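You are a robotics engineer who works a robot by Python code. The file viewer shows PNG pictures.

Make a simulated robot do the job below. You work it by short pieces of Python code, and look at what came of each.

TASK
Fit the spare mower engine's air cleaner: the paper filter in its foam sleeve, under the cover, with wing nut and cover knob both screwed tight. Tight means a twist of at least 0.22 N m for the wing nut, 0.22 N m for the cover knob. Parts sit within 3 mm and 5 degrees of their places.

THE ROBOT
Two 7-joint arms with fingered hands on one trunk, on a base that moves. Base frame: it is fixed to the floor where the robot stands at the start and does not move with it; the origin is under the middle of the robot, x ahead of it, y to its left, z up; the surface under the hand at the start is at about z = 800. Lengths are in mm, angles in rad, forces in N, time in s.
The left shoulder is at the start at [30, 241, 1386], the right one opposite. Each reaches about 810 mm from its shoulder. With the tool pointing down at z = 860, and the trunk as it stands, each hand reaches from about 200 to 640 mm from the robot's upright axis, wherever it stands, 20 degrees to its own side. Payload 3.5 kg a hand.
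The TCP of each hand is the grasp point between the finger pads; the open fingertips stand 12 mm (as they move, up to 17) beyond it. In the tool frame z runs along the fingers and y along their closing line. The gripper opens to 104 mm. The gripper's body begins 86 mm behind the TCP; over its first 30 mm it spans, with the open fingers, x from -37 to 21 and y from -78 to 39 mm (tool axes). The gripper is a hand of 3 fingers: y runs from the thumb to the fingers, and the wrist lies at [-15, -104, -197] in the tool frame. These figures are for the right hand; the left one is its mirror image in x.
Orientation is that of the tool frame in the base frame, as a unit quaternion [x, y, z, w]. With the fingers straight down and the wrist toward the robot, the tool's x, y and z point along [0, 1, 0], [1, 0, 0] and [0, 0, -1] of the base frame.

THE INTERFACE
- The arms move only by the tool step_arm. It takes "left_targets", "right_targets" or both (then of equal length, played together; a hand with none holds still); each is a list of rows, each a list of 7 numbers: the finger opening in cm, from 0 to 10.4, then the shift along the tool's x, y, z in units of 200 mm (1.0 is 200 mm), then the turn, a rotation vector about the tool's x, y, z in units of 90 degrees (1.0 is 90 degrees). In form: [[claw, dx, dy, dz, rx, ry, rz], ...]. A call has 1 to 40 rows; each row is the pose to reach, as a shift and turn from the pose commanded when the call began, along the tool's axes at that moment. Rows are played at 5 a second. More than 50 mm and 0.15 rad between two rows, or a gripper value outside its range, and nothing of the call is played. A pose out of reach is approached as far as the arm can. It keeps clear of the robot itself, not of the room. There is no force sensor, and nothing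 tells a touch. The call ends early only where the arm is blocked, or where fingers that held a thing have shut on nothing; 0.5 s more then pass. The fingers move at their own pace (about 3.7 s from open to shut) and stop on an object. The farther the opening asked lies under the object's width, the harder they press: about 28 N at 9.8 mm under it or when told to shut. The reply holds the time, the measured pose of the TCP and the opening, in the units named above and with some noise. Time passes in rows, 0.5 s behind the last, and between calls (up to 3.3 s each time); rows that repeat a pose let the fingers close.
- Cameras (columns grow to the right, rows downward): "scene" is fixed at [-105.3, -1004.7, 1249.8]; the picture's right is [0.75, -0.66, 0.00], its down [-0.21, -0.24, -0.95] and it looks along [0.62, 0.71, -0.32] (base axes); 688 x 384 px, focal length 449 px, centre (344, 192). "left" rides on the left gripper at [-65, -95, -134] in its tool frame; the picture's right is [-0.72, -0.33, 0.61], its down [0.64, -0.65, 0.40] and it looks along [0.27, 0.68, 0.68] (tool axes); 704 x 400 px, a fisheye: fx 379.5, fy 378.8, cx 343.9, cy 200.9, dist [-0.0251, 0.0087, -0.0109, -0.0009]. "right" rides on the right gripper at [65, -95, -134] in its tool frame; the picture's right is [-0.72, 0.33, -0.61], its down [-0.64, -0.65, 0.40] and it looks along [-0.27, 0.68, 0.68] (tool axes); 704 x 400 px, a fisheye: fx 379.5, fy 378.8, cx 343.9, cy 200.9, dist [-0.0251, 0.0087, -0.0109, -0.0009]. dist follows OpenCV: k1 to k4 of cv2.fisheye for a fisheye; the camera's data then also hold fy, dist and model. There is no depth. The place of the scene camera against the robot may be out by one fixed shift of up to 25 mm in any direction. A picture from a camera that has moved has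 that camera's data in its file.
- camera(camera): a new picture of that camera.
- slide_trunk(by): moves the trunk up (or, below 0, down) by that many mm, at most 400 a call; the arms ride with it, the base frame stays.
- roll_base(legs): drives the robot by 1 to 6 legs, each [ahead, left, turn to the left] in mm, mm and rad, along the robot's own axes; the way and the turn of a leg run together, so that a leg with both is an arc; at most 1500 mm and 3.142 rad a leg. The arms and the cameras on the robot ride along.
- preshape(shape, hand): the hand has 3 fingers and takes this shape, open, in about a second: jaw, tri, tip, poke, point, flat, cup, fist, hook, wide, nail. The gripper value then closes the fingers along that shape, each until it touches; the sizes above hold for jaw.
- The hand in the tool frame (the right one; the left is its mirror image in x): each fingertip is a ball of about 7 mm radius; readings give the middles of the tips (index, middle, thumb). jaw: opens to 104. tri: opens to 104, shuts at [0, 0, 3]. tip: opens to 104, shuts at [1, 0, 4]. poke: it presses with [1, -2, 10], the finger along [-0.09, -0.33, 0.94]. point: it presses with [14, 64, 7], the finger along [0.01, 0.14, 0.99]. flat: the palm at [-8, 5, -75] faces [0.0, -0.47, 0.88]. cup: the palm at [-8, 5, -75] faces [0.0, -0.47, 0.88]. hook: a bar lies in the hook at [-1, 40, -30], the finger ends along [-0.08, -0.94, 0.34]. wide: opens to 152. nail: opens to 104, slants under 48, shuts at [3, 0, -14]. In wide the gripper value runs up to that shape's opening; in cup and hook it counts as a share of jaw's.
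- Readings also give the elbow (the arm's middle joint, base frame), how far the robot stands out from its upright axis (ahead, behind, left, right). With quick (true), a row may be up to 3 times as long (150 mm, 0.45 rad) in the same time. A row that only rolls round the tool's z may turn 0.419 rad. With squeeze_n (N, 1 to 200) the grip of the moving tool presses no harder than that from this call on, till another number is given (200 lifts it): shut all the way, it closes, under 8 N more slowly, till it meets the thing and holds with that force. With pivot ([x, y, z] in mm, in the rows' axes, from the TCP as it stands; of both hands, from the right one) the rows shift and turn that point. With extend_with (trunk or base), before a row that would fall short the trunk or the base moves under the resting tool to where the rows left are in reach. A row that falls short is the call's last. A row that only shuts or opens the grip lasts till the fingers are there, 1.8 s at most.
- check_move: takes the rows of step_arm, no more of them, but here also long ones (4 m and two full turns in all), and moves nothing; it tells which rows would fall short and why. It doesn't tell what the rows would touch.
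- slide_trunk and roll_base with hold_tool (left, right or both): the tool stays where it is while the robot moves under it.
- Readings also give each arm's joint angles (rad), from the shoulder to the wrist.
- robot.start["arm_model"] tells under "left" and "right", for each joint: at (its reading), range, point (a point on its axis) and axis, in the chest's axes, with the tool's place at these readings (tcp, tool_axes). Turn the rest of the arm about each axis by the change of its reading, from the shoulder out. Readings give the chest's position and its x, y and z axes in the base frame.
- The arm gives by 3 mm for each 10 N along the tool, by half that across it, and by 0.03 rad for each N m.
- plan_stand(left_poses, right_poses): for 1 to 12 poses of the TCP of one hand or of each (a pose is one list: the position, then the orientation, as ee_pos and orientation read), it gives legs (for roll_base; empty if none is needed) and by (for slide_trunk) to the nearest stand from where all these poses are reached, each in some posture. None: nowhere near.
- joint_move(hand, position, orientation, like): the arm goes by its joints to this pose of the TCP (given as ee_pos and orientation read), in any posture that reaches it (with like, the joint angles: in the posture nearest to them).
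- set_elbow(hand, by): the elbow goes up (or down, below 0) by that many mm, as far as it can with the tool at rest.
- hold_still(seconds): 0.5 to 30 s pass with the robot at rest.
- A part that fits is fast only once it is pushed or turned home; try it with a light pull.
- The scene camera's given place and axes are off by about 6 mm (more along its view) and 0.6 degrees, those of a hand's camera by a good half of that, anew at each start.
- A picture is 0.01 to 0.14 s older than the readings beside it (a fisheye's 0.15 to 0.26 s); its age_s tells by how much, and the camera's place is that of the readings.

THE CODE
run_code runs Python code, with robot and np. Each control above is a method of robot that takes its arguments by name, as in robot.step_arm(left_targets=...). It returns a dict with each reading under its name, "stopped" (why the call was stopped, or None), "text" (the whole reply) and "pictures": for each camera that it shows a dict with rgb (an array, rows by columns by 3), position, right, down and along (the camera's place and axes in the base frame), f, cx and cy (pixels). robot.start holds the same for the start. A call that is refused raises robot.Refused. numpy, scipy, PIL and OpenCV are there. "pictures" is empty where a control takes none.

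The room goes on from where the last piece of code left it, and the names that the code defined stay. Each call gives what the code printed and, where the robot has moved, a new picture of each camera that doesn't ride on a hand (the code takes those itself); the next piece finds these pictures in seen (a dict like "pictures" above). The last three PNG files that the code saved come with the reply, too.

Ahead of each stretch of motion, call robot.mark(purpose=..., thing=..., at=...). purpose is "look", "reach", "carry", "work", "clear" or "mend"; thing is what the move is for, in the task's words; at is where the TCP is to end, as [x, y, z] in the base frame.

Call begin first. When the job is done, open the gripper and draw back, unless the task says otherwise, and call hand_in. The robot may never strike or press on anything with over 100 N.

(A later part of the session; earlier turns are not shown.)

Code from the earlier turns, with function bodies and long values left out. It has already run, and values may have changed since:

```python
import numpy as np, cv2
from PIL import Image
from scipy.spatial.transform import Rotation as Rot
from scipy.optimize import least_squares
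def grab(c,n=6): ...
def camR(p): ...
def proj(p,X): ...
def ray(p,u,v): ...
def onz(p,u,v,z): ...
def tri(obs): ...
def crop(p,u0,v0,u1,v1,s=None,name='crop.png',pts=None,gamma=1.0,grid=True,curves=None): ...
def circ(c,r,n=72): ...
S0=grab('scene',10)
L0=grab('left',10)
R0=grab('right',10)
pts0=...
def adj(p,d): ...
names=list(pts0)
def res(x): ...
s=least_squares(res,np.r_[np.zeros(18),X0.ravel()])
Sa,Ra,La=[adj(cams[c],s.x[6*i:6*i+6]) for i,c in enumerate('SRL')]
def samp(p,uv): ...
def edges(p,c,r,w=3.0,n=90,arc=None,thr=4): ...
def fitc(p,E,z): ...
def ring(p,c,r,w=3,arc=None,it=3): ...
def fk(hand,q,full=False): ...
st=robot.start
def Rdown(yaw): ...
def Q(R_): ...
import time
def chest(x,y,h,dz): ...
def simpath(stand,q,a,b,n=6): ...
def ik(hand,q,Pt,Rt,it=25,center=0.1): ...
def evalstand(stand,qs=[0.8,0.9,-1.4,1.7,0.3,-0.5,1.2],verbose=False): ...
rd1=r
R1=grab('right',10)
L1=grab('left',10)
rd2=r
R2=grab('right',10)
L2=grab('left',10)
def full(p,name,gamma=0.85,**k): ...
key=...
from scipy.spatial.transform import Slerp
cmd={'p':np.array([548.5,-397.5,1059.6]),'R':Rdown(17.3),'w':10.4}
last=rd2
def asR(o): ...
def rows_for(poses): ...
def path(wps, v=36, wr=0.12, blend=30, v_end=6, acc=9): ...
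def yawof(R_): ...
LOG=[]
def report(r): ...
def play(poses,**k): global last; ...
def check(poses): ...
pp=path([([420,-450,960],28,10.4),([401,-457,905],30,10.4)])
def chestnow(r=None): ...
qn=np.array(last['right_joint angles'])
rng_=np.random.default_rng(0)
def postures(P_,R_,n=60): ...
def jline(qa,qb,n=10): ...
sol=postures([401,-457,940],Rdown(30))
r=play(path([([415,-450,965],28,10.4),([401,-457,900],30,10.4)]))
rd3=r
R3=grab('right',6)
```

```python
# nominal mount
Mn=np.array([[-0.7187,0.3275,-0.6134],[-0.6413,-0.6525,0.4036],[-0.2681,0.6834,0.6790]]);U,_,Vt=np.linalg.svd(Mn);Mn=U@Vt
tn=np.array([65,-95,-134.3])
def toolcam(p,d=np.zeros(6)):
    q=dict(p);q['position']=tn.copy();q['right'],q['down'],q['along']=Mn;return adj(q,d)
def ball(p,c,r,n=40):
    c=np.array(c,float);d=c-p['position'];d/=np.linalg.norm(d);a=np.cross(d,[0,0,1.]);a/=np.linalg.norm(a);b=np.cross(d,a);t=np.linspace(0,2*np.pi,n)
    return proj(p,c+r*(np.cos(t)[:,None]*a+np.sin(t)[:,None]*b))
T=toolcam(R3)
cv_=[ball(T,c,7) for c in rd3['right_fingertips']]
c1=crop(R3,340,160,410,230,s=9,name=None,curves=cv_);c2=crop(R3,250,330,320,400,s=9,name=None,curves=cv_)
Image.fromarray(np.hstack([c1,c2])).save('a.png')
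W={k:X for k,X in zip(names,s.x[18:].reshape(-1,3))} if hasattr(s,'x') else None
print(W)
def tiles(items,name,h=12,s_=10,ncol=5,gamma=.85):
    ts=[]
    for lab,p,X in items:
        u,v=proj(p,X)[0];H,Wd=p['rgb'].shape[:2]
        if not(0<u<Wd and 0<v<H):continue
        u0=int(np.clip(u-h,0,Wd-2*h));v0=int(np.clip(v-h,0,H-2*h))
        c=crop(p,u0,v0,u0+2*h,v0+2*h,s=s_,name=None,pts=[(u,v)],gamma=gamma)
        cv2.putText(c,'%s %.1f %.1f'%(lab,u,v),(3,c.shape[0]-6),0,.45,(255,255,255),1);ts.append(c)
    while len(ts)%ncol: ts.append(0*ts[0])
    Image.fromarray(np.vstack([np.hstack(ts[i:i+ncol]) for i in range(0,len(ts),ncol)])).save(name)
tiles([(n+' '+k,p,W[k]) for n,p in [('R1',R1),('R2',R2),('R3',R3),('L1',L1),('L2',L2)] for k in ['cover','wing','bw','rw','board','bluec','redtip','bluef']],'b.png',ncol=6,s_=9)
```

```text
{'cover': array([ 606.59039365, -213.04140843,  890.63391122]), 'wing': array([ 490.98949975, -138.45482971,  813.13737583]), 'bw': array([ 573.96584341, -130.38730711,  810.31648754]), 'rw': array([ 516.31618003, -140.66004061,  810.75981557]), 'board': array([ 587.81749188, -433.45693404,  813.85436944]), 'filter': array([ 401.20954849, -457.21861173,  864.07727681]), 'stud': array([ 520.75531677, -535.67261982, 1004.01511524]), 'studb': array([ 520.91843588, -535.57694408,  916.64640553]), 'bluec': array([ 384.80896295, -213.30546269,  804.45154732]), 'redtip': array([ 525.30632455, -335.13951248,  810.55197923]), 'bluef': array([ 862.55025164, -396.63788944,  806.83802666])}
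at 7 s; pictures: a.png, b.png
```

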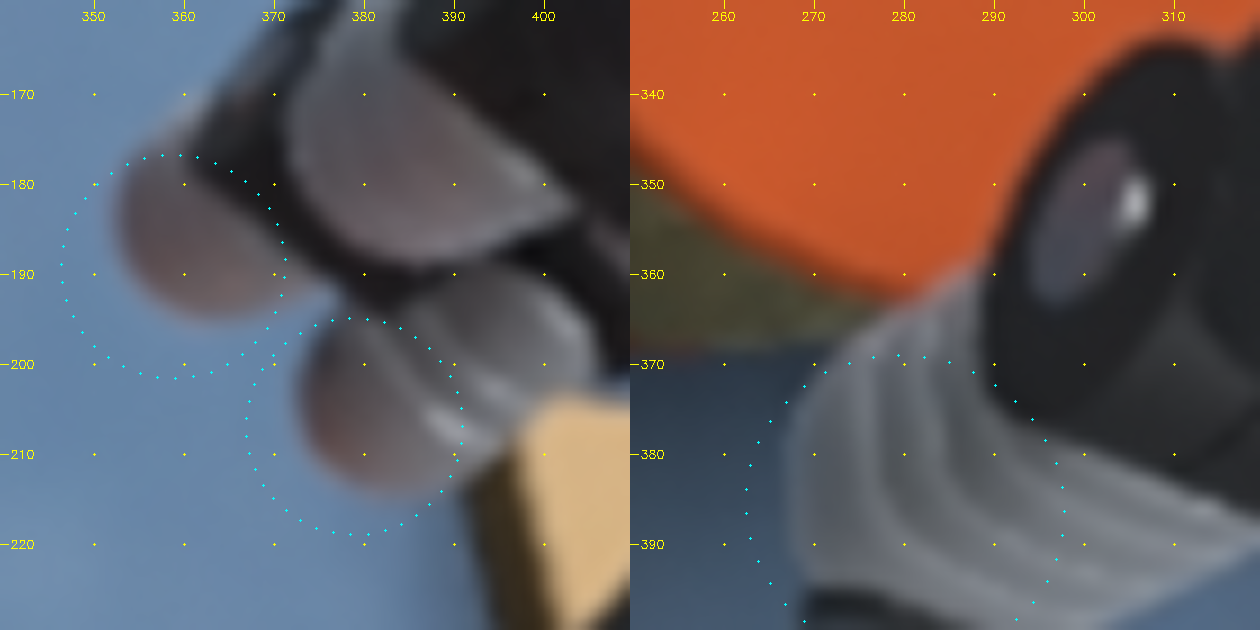

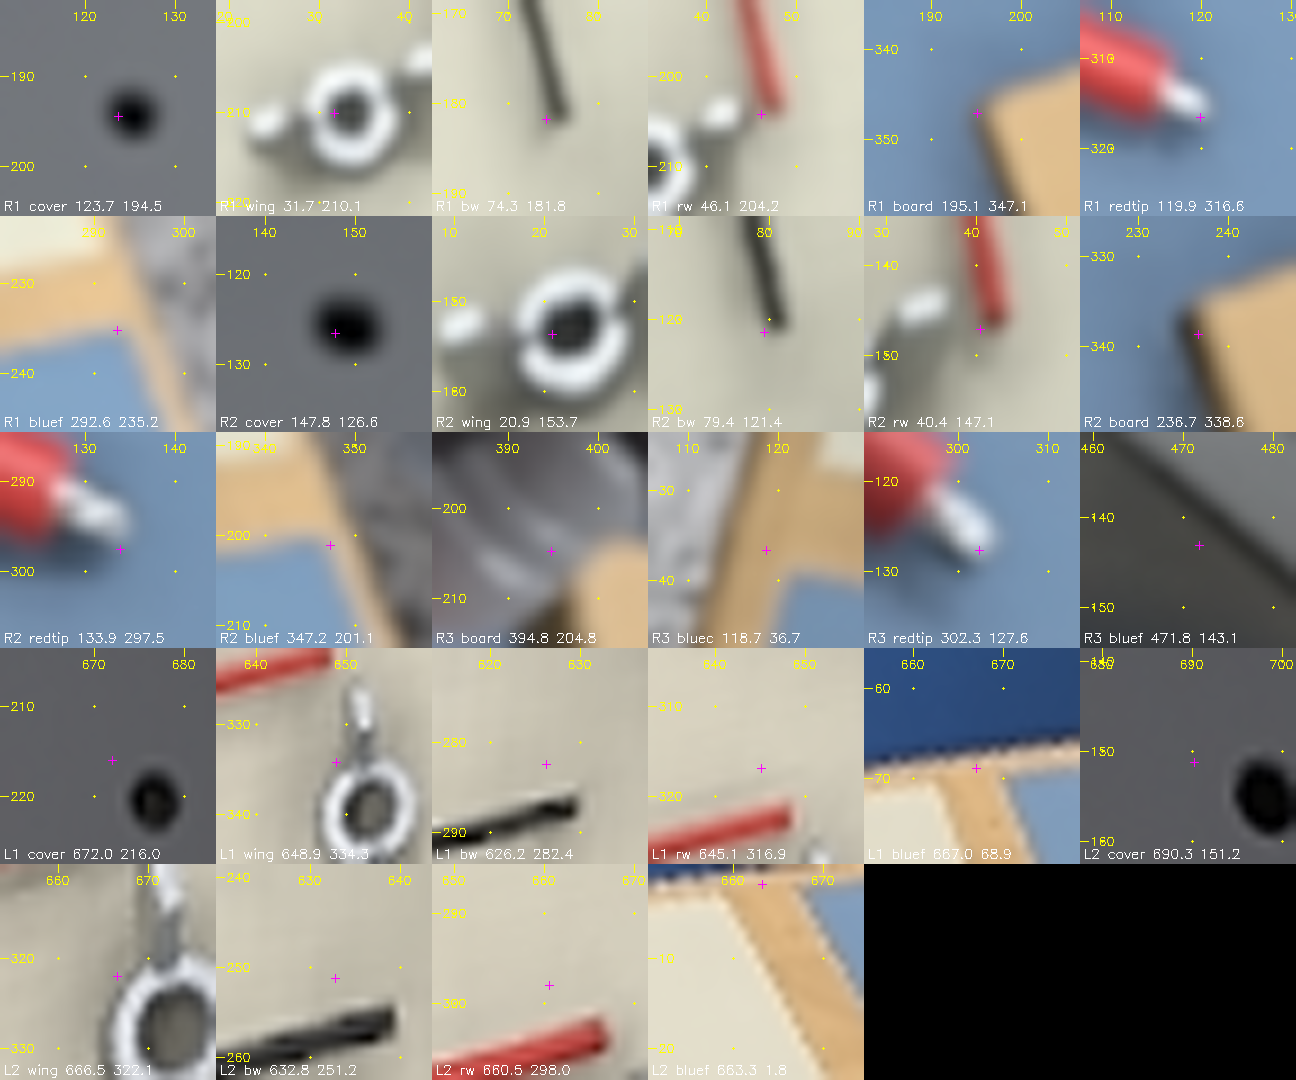

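```python
VIEWS={}
def toolpose(p,rd,hand='right'):
    # blend of camera reading and TCP reading
    mir=np.diag([-1,1,1.]) if hand=='left' else np.eye(3)
    M=Mn if hand=='right' else np.diag([-1,1,1.])@Mn@mir
    Rc=camR(p).T@M;Rt=Rot.from_quat(rd[hand+'_orientation']).as_matrix()
    Rm=Rot.from_matrix(np.array([Rc,Rt])).mean().as_matrix()
    return 0.5*(p['position']-Rm@(mir@tn)+np.array(rd[hand+'_ee_pos'])),Rm,M,mir@tn
def addview(n,p,rd,hand='right'):
    tp,Rm,M,t=toolpose(p,rd,hand);VIEWS[n]=dict(p=p,tp=tp,R=Rm,M=M,t=t,hand=hand)
for n,p,rd in [('R0',R0,st),('R1',R1,rd1),('R2',R2,rd2),('R3',R3,rd3)]: addview(n,p,rd)
for n,p,rd in [('L0',L0,st),('L1',L1,rd1),('L2',L2,rd2)]: addview(n,p,rd,'left')
OBS={k:{{'S':'S','R':'R0','L':'L0'}[c]:uv for c,uv in o.items()} for k,o in pts0.items()}
def blob(p,u,v,r=8,dark=True):
    g=p['rgb'].max(2)
    for it in range(2):
        u0,v0=int(round(u)),int(round(v));yy,xx=np.mgrid[v0-r:v0+r+1,u0-r:u0+r+1];a=g[np.clip(yy,0,g.shape[0]-1),np.clip(xx,0,g.shape[1]-1)]
        rr=np.hypot(xx-u,yy-v);bg=np.median(a[(rr>r-1.5)&(rr<=r)]);lo=a[rr<r].min()
        w=np.clip((bg-a)/(bg-lo)*2.5-.5,0,1)*(rr<r);u,v=(w*xx).sum()/w.sum(),(w*yy).sum()/w.sum()
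    return (u,v)
OBS['cover'].update(R0=blob(R0,155,99,6),R1=blob(R1,125,194.3,6),R2=blob(R2,149.3,125.7),L0=blob(L0,564,182,6),L1=blob(L1,676.6,220.5,6),L2=(698.1,155.1))
OBS['filter'].update(R0=blob(R0,194,309.7,7),R3=blob(R3,293,292.5,14))
OBS['wing'].update(R1=(33.6,210.0),R2=(23.2,152.9),L1=(652.7,339.6),L2=(673.2,328.4))
OBS['bw'].update(R1=(75.7,182.4),R2=(81.2,121.5),L1=(629.5,287.1),L2=(639.4,256))
OBS['rw'].update(R1=(47.7,204.4),R2=(42.2,146.9),L1=(648.3,322.3),L2=(666.8,303.5))
OBS['board'].update(R1=(195.8,345.4),R2=(235.7,335.5))
OBS['redtip'].update(R1=(120.6,315.8),R2=(134.5,295),R3=(303.3,127.7))
OBS['bluef'].update(R1=(293.1,235.1),R2=(346.9,200.2),L1=(670.2,70),L2=(667,2.3))
OBS['bluec'].update(R3=(121.0,38.6))
CIRC={}  # name: dict(pt=point name, dz=(value,sigma), r=value, obs={view:edge pts})
TIPS=[([6.1,57.7,2.6],(363.3,184.2)),([-10.8,59.6,3.9],(383.3,204)),([0.3,-58.8,1.7],(284,382))]
PAR={'S':np.zeros(6),'right':np.zeros(6),'left':np.zeros(6),'tipz':np.zeros(1)}
def rv(v): return cv2.Rodrigues(np.array(v,float))[0]
def mkcam(p,tp,Rm,hand='right',P_=None,M=None,t=None):
    P_=P_ or PAR;M=Mn if M is None else M;t=tn if t is None else t
    d=P_[hand];q=dict(p);q['position']=tp+Rm@(t+d[:3]);q['right'],q['down'],q['along']=M@rv(d[3:]).T@Rm.T;return q
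def cam(n,P_=None):
    P_=P_ or PAR
    if n=='S': return adj(S0,P_['S'])
    V=VIEWS[n];e=P_.get('v'+n,np.zeros(6));return mkcam(V['p'],V['tp']+e[:3],rv(e[3:])@V['R'],V['hand'],P_,V['M'],V['t'])
def tcam(p,P_=None): return mkcam(p,np.zeros(3),np.eye(3),'right',P_)
def scam(p): return adj(p,PAR['S'])
def rays(p,E):
    E=np.atleast_2d(E)
    if p.get('model')=='fisheye':
        a=(E[:,0]-p['cx'])/p['f'];b=(E[:,1]-p['cy'])/p['fy'];td=np.hypot(a,b);th=td;k=p['dist']
        for i in range(8): th=td/(1+k[0]*th**2+k[1]*th**4+k[2]*th**6+k[3]*th**8)
        d=np.c_[a/td*np.sin(th),b/td*np.sin(th),np.cos(th)]
    else:
        d=np.c_[(E[:,0]-p['cx'])/p['f'],(E[:,1]-p['cy'])/p['f'],np.ones(len(E))];d/=np.linalg.norm(d,axis=1)[:,None]
    return d@camR(p)
def circres(p,E,c,r,nrm=np.array([0,0,1.])):
    D=rays(p,E);o=p['position'];X=o+D*(((c-o)@nrm)/(D@nrm))[:,None];e=X-c;e/=np.linalg.norm(e,axis=1)[:,None]
    a=proj(p,c+r*e);tg=proj(p,c+r*e+0.1*np.cross(nrm,e))-a;tg/=np.linalg.norm(tg,axis=1)[:,None]
    return (E-a)[:,0]*tg[:,1]-(E-a)[:,1]*tg[:,0]
EXTRA=[]
def BA(show=True):
    for n in VIEWS: PAR.setdefault('v'+n,np.zeros(6))
    for k,o in OBS.items():
        if 'p'+k not in PAR: PAR['p'+k]=tri([(cam(n),*uv) for n,uv in o.items()])[0]
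    for k,o in CIRC.items(): PAR.setdefault('c'+k,np.array([o['dz'][0],o['r']],float))
    ks=list(PAR);sz=np.cumsum([0]+[len(PAR[k]) for k in ks])
    un=lambda x:{k:x[sz[i]:sz[i+1]] for i,k in enumerate(ks)}
    def res(x):
        P_=un(x);Cs={n:cam(n,P_) for n in ['S']+list(VIEWS)};r=[]
        for n,cm in Cs.items():
            kk=[k for k in OBS if n in OBS[k]]
            if kk: r.append(((proj(cm,[P_['p'+k] for k in kk])-[OBS[k][n] for k in kk])/0.35).ravel())
        for k,o in CIRC.items():
            dz,rr=P_['c'+k];r.append([(dz-o['dz'][0])/o['dz'][1]])
            for n,E in o['obs'].items(): r.append(circres(Cs[n],E,P_['p'+o['pt']]+[0,0,dz],rr)/0.35*np.sqrt(5/len(E)))
        T=tcam(R0,P_)
        r.append(((proj(T,[np.array(c)+[0,0,P_['tipz'][0]] for c,uv in TIPS])-[uv for c,uv in TIPS])/1.8).ravel());r.append((P_['tipz']+0.5)/2)
        r+= [P_['S'][:3]/14,P_['S'][3:]/.007]
        for h in ('right','left'): r+=[P_[h][:3]/2.5,P_[h][3:]/.005]
        for n in VIEWS: r+=[P_['v'+n][:3]/.6,P_['v'+n][3:]/.0012]
        for f in EXTRA: r.append(f(P_))
        return np.concatenate(r)
    s=least_squares(res,np.concatenate([PAR[k] for k in ks]),loss='soft_l1',f_scale=2,x_scale='jac',max_nfev=25)
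    PAR.update(un(s.x));sd=un(np.sqrt(np.diag(np.linalg.pinv(s.jac.T@s.jac))))
    print('cost',round(s.cost,1),len(s.fun))
    for k in ks:
        if show is True or (show and k in show): print(k,PAR[k][:3].round(1),(1000*PAR[k][3:]).round(1),'+-',sd[k][:3].round(1))
CIRC['ftop']=dict(pt='filter',dz=(0,.1),r=40,obs={'R0':edges(Ra,[401.3,-457.1,864],40.1,w=2)})
E=edges(R3,[402.3,-457.0,864],40,w=4,n=120);E=E[(E[:,1]<305)|((E[:,0]<262)&(E[:,1]<320))]
E=E[E[:,0]>245];CIRC['ftop']['obs']['R3']=E
EXTRA.append(lambda P_:(P_['pstud'][:2]-P_['pstudb'][:2])/0.1)
t0=time.time();BA();print(time.time()-t0)
f=PAR['pfilter'];c3=cam('R3')
crop(c3,180,210,370,380,name='a.png',curves=[proj(c3,circ(f-[0,0,dz],PAR['cftop'][1])) for dz in (0,58)]+[proj(c3,circ(f,4.5,20))])
```

```text
cost 34.7 319
S [ 6.4  7.3 -4.6] [-3.5 -0.8 10.9] +- [3.8 3.3 3.9]
right [ 0.2 -1.8 -1. ] [ 3.9 -1.9 -1.1] +- [0.9 0.9 1.8]
left [-1.6  7.9  6. ] [ 0.2  0.6 -1.7] +- [1.5 1.7 2. ]
tipz [-2.6] [] +- [1.8]
vR0 [-0.6  0.1 -0.4] [-0.5  0.4  0.7] +- [0.6 0.5 0.5]
vR1 [ 0.2 -0.2  0. ] [-0.2 -0.5 -0.2] +- [0.5 0.5 0.5]
vR2 [ 0.1 -0.   0.4] [0.5 0.4 0.1] +- [0.5 0.5 0.5]
vR3 [0.1 0.1 0.2] [ 0.2 -0.  -0.5] +- [0.5 0.5 0.6]
vL0 [-0.3 -0.3  0. ] [-0.4  0.2  0.4] +- [0.5 0.5 0.6]
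vL1 [ 0.1 -0.2 -0.3] [0.1 0.3 0.2] +- [0.5 0.5 0.6]
vL2 [0.4 0.7 0. ] [ 0.5 -0.3 -0.4] +- [0.5 0.6 0.5]
pcover [ 606.4 -213.8  888.4] [] +- [1.3 0.9 2. ]
pwing [ 490.6 -140.1  811.4] [] +- [1.3 1.  2.2]
pbw [ 573.6 -131.9  807.5] [] +- [1.4 1.1 2.2]
prw [ 516.  -142.   808.2] [] +- [1.3 1.  2.2]
pboard [ 588.  -433.6  811.3] [] +- [1.4 0.9 2.2]
pfilter [ 402.  -458.   861.3] [] +- [1.2 0.8 2.1]
pstud [ 521.7 -536.1 1001.7] [] +- [1.5 0.9 2.2]
pstudb [ 521.7 -536.1  914.4] [] +- [1.5 0.9 2.3]
pbluec [ 384.9 -214.5  801.7] [] +- [1.2 1.  2.1]
predtip [ 524.9 -335.8  809. ] [] +- [1.2 0.8 2. ]
pbluef [ 865.  -397.8  801.6] [] +- [2.3 1.4 2.7]
cftop [-0.  39.9] [] +- [0.1 0.2]
1.520066738128662
at 7 s; pictures: a.png
```

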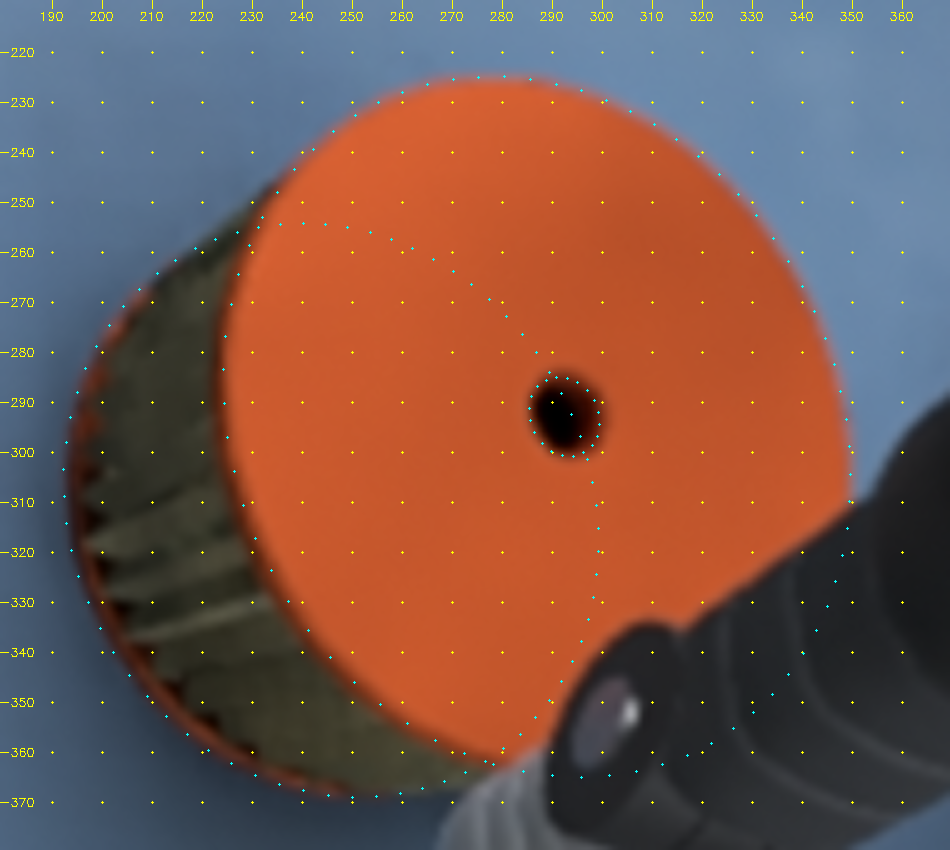

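```python
Rg=Rdown(30)
g=np.array([402-0.7,-458,847])+1.25*Rg[:,0]
robot.mark(purpose='reach',thing='paper filter',at=[float(v) for v in g])
pp=path([(g,30,9.4)],v=22)
pp+=[(g,Rg,6.5)]*2
r=play(pp,squeeze_n=14)
rd4=r;R4=grab('right',6);S4=grab('scene',6);addview('R4',R4,rd4)
c4=cam('R4')
full(c4,'a.png',pts=proj(c4,[PAR['p'+k] for k in OBS]),curves=[proj(c4,circ(f-[0,0,dz],PAR['cftop'][1])) for dz in (0,57.5)])
crop(S4,300,190,440,320,name='b.png',gamma=.8)
```

```text
t 9.2 stopped None cmd [ 400.7 -456.9  847. ] 30.0 pos-cmd [ 1.9 -0.3  0.3] fk-cmd [ 1.6 -0.8  1.4]
  rot err mrad [-1.  -1.7 -0. ] fk [ 0.6  0.7 -1.5] width 71.2 [[5.9, 43.4, 4.1], [-11.2, 43.9, 4.2], [-0.2, -42.8, 3.7]]
  q [1.199, 2.124, -2.133, 2.192, 0.145, -0.002, 0.963] elbow [171.0, -580.6, 1273.9] chest [123.1, -60.5, 1227.4]
  NOTE ["right joints allow a turn about the tool's z of: [1.047, -4.538]"]
at 9 s; pictures: scene, a.png, b.png
```

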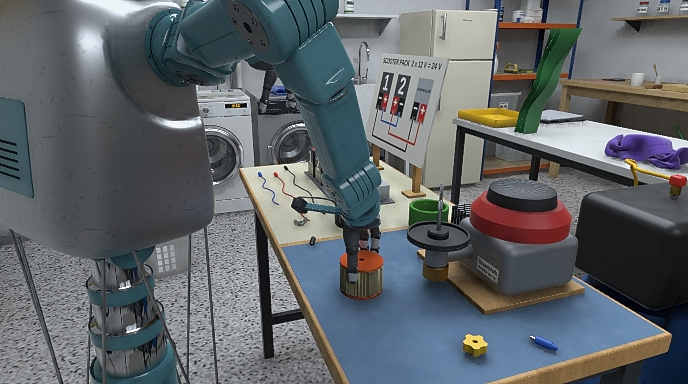

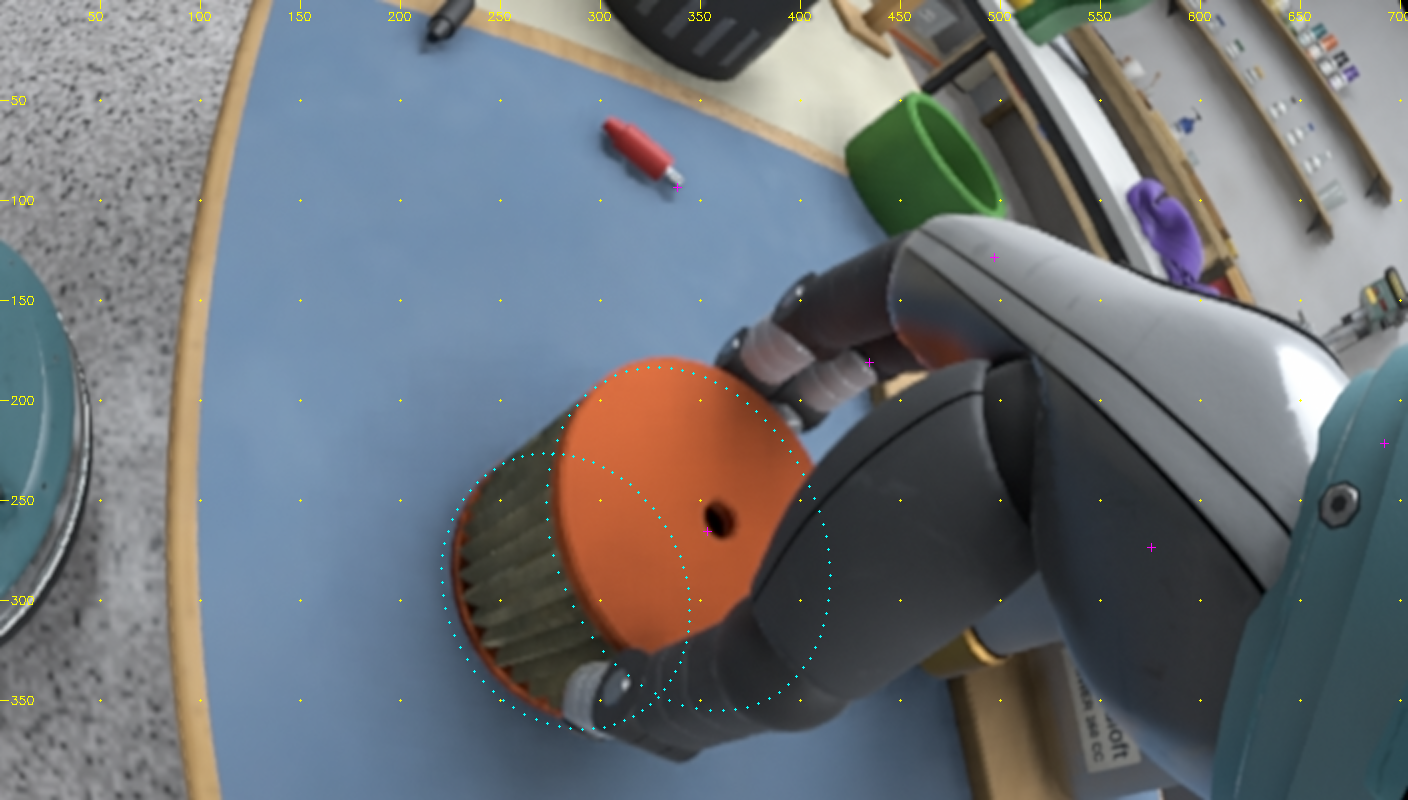

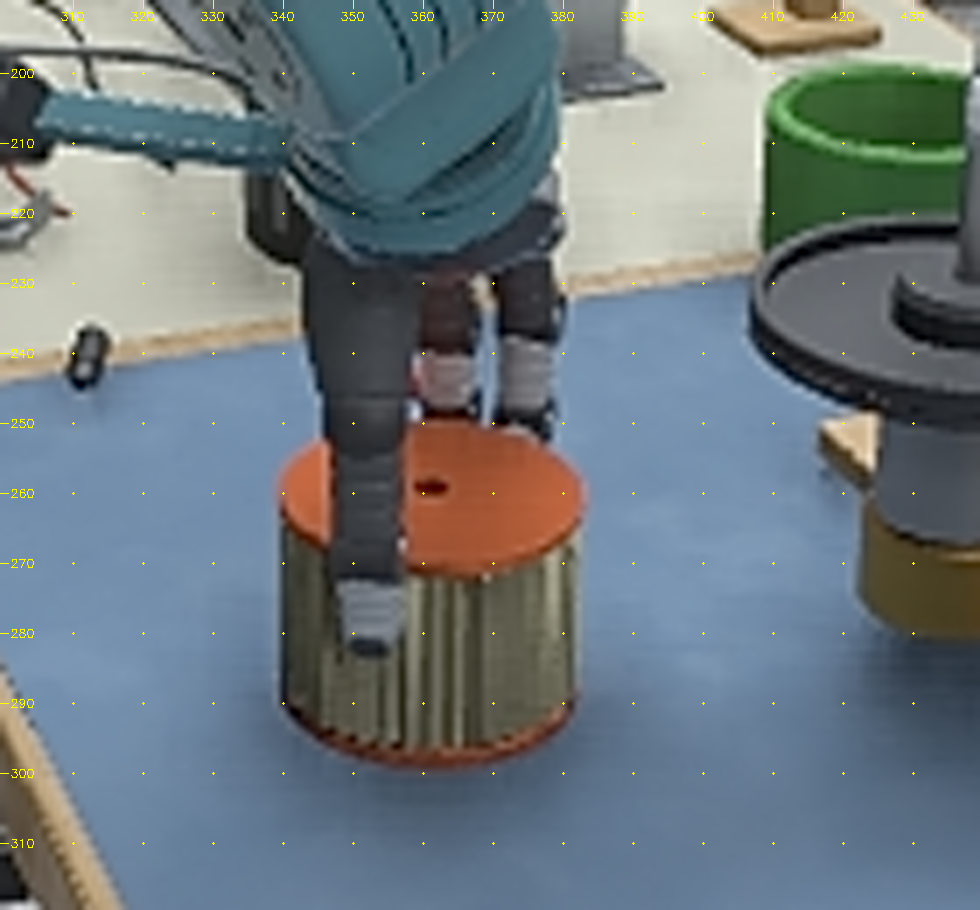

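```python
def nrm_of(a): 
    n=np.array([a[0],a[1],1.]);return n/np.linalg.norm(n)
def circn(c,r,n,arc=(0,360),N=72):
    t=np.radians(np.linspace(arc[0],arc[1],N));a=np.cross([0,1,0],n);a/=np.linalg.norm(a);b=np.cross(n,a)
    return np.array(c)+r*(np.cos(t)[:,None]*a+np.sin(t)[:,None]*b)
def edges_on(p,X,w=3.0,thr=4):
    uv=proj(p,X);tg=np.gradient(uv,axis=0);tg/=np.linalg.norm(tg,axis=1)[:,None];nr=np.c_[tg[:,1],-tg[:,0]]
    s=np.arange(-w,w+.01,.1);out=[];H,Wd=p['rgb'].shape[:2]
    for a,b in zip(uv,nr):
        if not(3<a[0]<Wd-4 and 3<a[1]<H-4):continue
        g=np.linalg.norm(samp(p,a+(s+.7)[:,None]*b)-samp(p,a+(s-.7)[:,None]*b),axis=1);i=g.argmax()
        if 0<i<len(s)-1 and g[i]>thr:
            m=(np.abs(s-s[i])<1.5)&(g>0.7*g[i]); out.append(a+b*np.average(s[m],weights=g[m]-0.7*g[i]+1e-9))
    return np.array(out).reshape(-1,2)
def fitbody(p,x0,rings,hole=None,ws=(6,3,2),tilt_sd=0.2,z_sd=30,name=None,box=None):
    # rings: (offset along axis, radius, arc); x=(cx,cy,cz,tx,ty)
    x=np.array(x0,float)
    for w in ws:
        n=nrm_of(x[3:]);Es=[edges_on(p,circn(x[:3]+h*n,r_,n,arc,max(6,int(abs(arc[1]-arc[0])/4))),w) for h,r_,arc in rings]
        def res(x):
            n=nrm_of(x[3:]);r=[circres(p,E,x[:3]+h*n,r_,n) for E,(h,r_,arc) in zip(Es,rings) if len(E)]
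            if hole is not None: r.append(3*(proj(p,x[:3])[0]-hole))
            r.append((x[3:]-x0[3:])/tilt_sd);r.append([(x[2]-x0[2])/z_sd]);return np.concatenate(r)
        s=least_squares(res,x,loss='soft_l1',f_scale=.4,x_scale=[1,1,1,.02,.02]);x=s.x
    n=nrm_of(x[3:])
    print('fit',x[:3].round(2),'tilt deg',np.degrees(x[3:]).round(2),'med res',np.median(np.abs(s.fun)).round(2),[len(E) for E in Es])
    if name:
        cu=[proj(p,circn(x[:3]+h*n,r_,n,arc,max(6,int(abs(arc[1]-arc[0])/5)))) for h,r_,arc in rings];A=np.vstack(cu)
        b=box or (*np.maximum(A.min(0)-20,0),*np.minimum(A.max(0)+20,p['rgb'].shape[1::-1]))
        crop(p,*b,name=name,curves=cu,pts=proj(p,x[:3]),gamma=.75)
    return x
T4=tcam(R4)
FR=[(0,39.9,(-50,120)),(57.5,39.9,(-80,5)),(0,4.7,(0,360))]
xf=fitbody(T4,[-2,1,-14,0,0],FR,name='a.png')
print('table view check',fitbody(tcam(R3),[0,0,39,0,0],[(0,39.9,(-90,160)),(57.5,39.9,(-100,5)),(0,4.7,(0,360))],name='b.png'))
```

```text
fit [ -0.59   1.16 -16.66] tilt deg [-0.14 -0.57] med res 0.58 [41, 21, 90]
fit [-1.11 -1.54 39.08] tilt deg [-0.27 -0.69] med res 0.28 [62, 26, 90]
table view check [-1.10541954e+00 -1.54160282e+00  3.90775947e+01 -4.77300761e-03
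 -1.19823677e-02]
at 9 s; pictures: a.png, b.png
```

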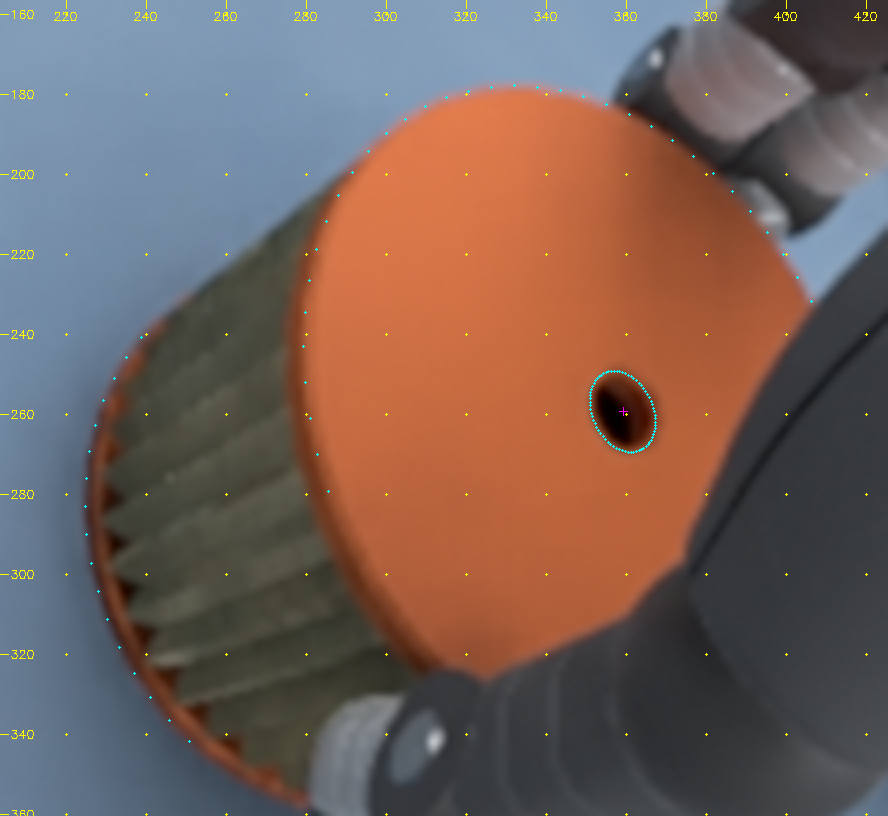

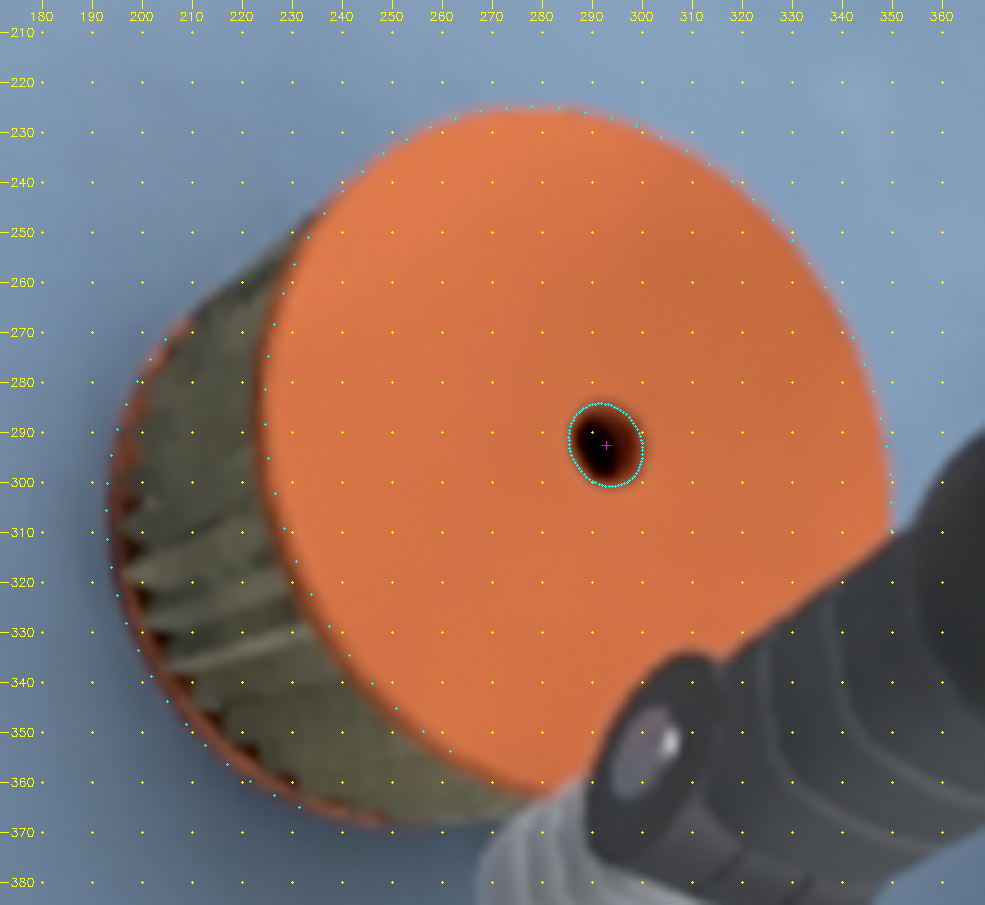

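```python
stud=PAR['pstud'].copy()
off=Rg@np.array([-1.6,2.4,0]);bias=np.array([1.3,-0.3,0.5])
h=np.array([stud[0],stud[1],1058])-off-bias
robot.mark(purpose='carry',thing='paper filter',at=[float(h[0]),float(h[1]),947])
r=play(path([([406,-460,930],30,6.5),([452,-491,1062],30,6.5),(h,30,6.5)],blend=28))
rd5=r;R5=grab('right',8);S5=grab('scene',10);addview('R5',R5,rd5)
c5=cam('R5');sb=PAR['pstudb']
cur=[circ(sb+[0,0,-5],56),circ(sb,19.5),circ(sb-[0,0,10],19.5)]
crop(c5,130,160,430,400,name='a.png',gamma=.7,curves=[proj(c5,c) for c in cur])
crop(S5,390,120,500,260,name='b.png',gamma=.8)
```

```text
t 12.1 stopped None cmd [ 517.5 -535.6 1057.5] 30.0 pos-cmd [ 1.7  2.9 -0.7] fk-cmd [1.7 2.1 0.4]
  rot err mrad [ 1.7 -1.  -0. ] fk [ 1.   0.7 -1.3] width 71.1 [[5.9, 43.4, 4.1], [-11.0, 42.9, 3.6], [-0.2, -42.8, 3.7]]
  q [0.407, 2.405, -1.152, 1.89, 0.154, 0.588, 1.564] elbow [233.7, -511.3, 1426.8] chest [122.9, -60.5, 1227.8]
  NOTE ["right joints allow a turn about the tool's z of: [0.524, -5.411]"]
at 12 s; pictures: scene, a.png, b.png
```

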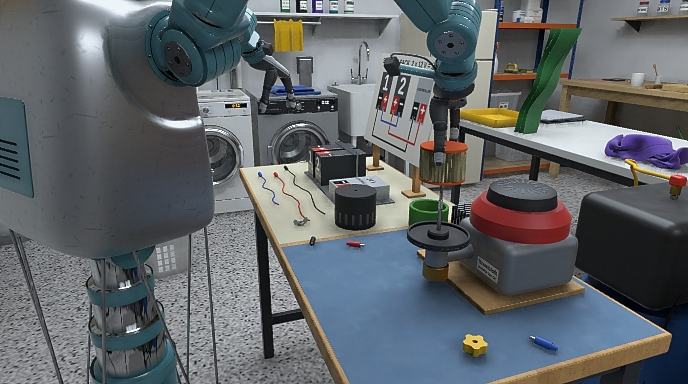

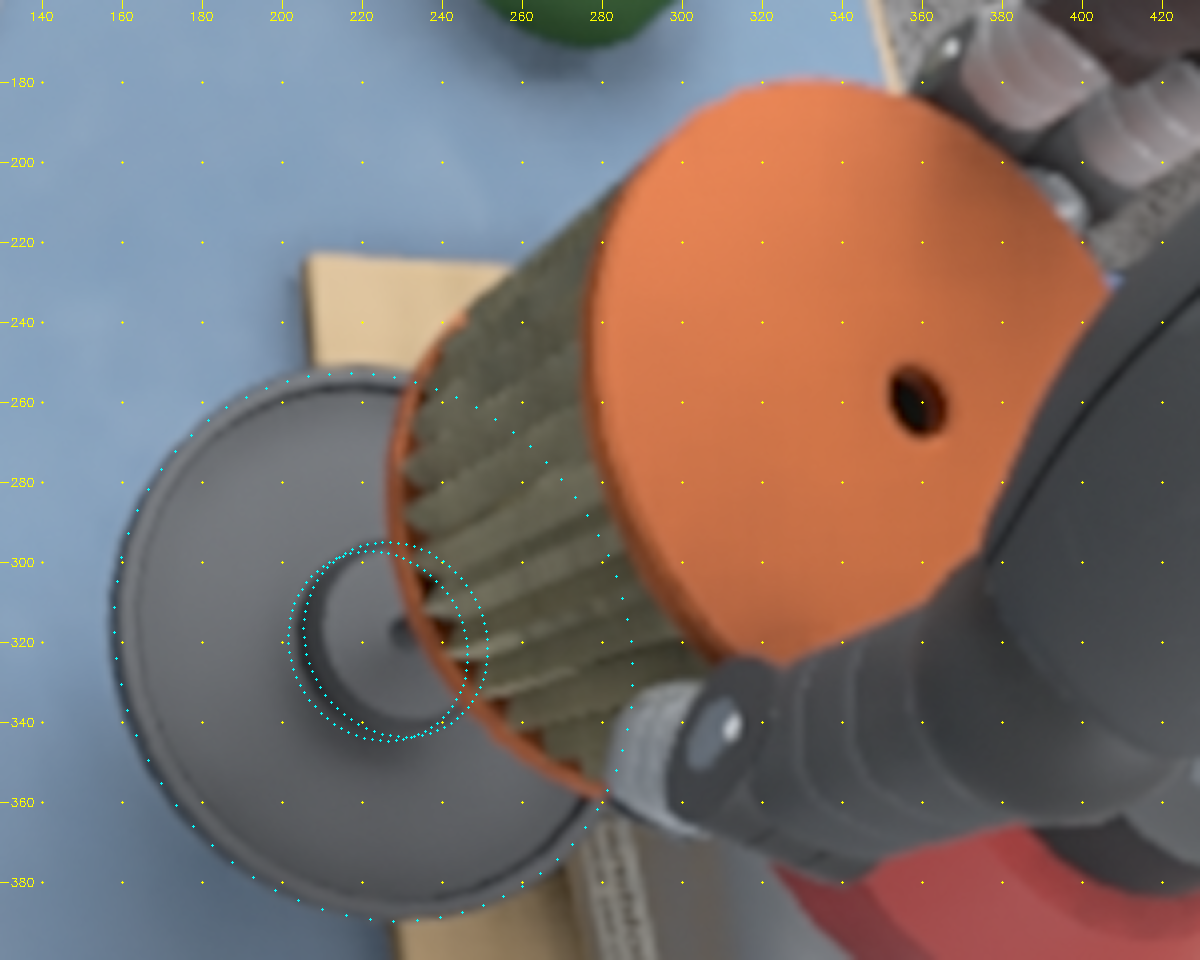

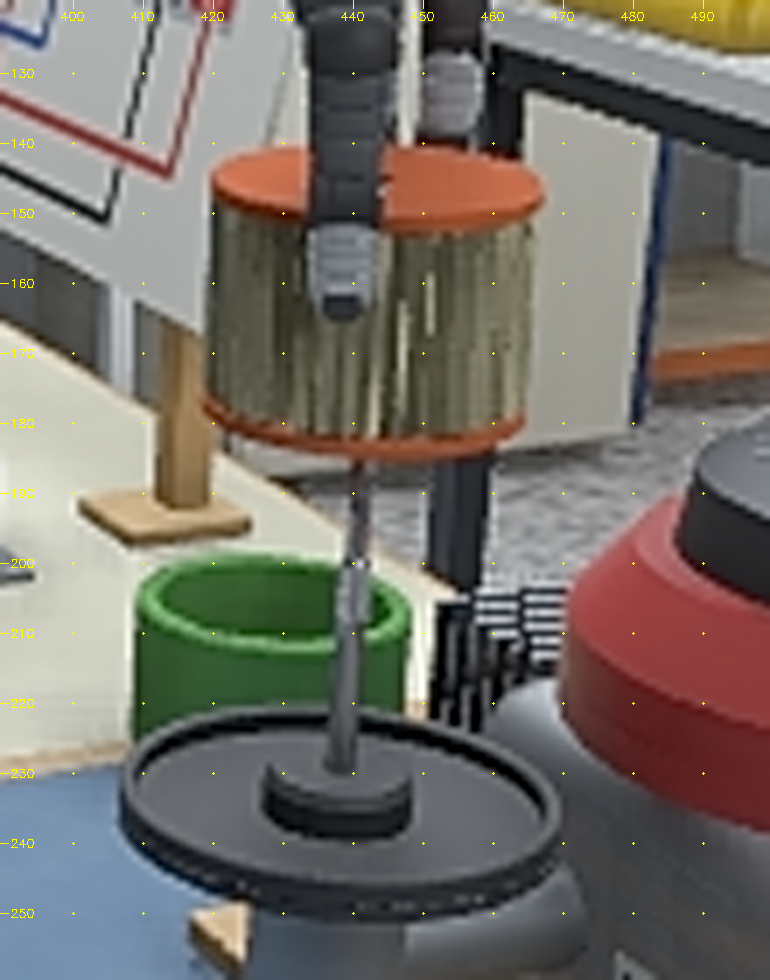

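```python
tiles([(n+' '+k,cam(n),PAR['p'+k]) for n in ['R4','R5'] for k in ['cover','wing','bw','rw','board','bluec','redtip','bluef','studb']],'b.png',ncol=5,s_=10)
full(c5,'a.png')
crop(S0,400,175,480,260,name='c.png',gamma=.65)
```

```text
at 12 s; pictures: b.png, a.png, c.png
```

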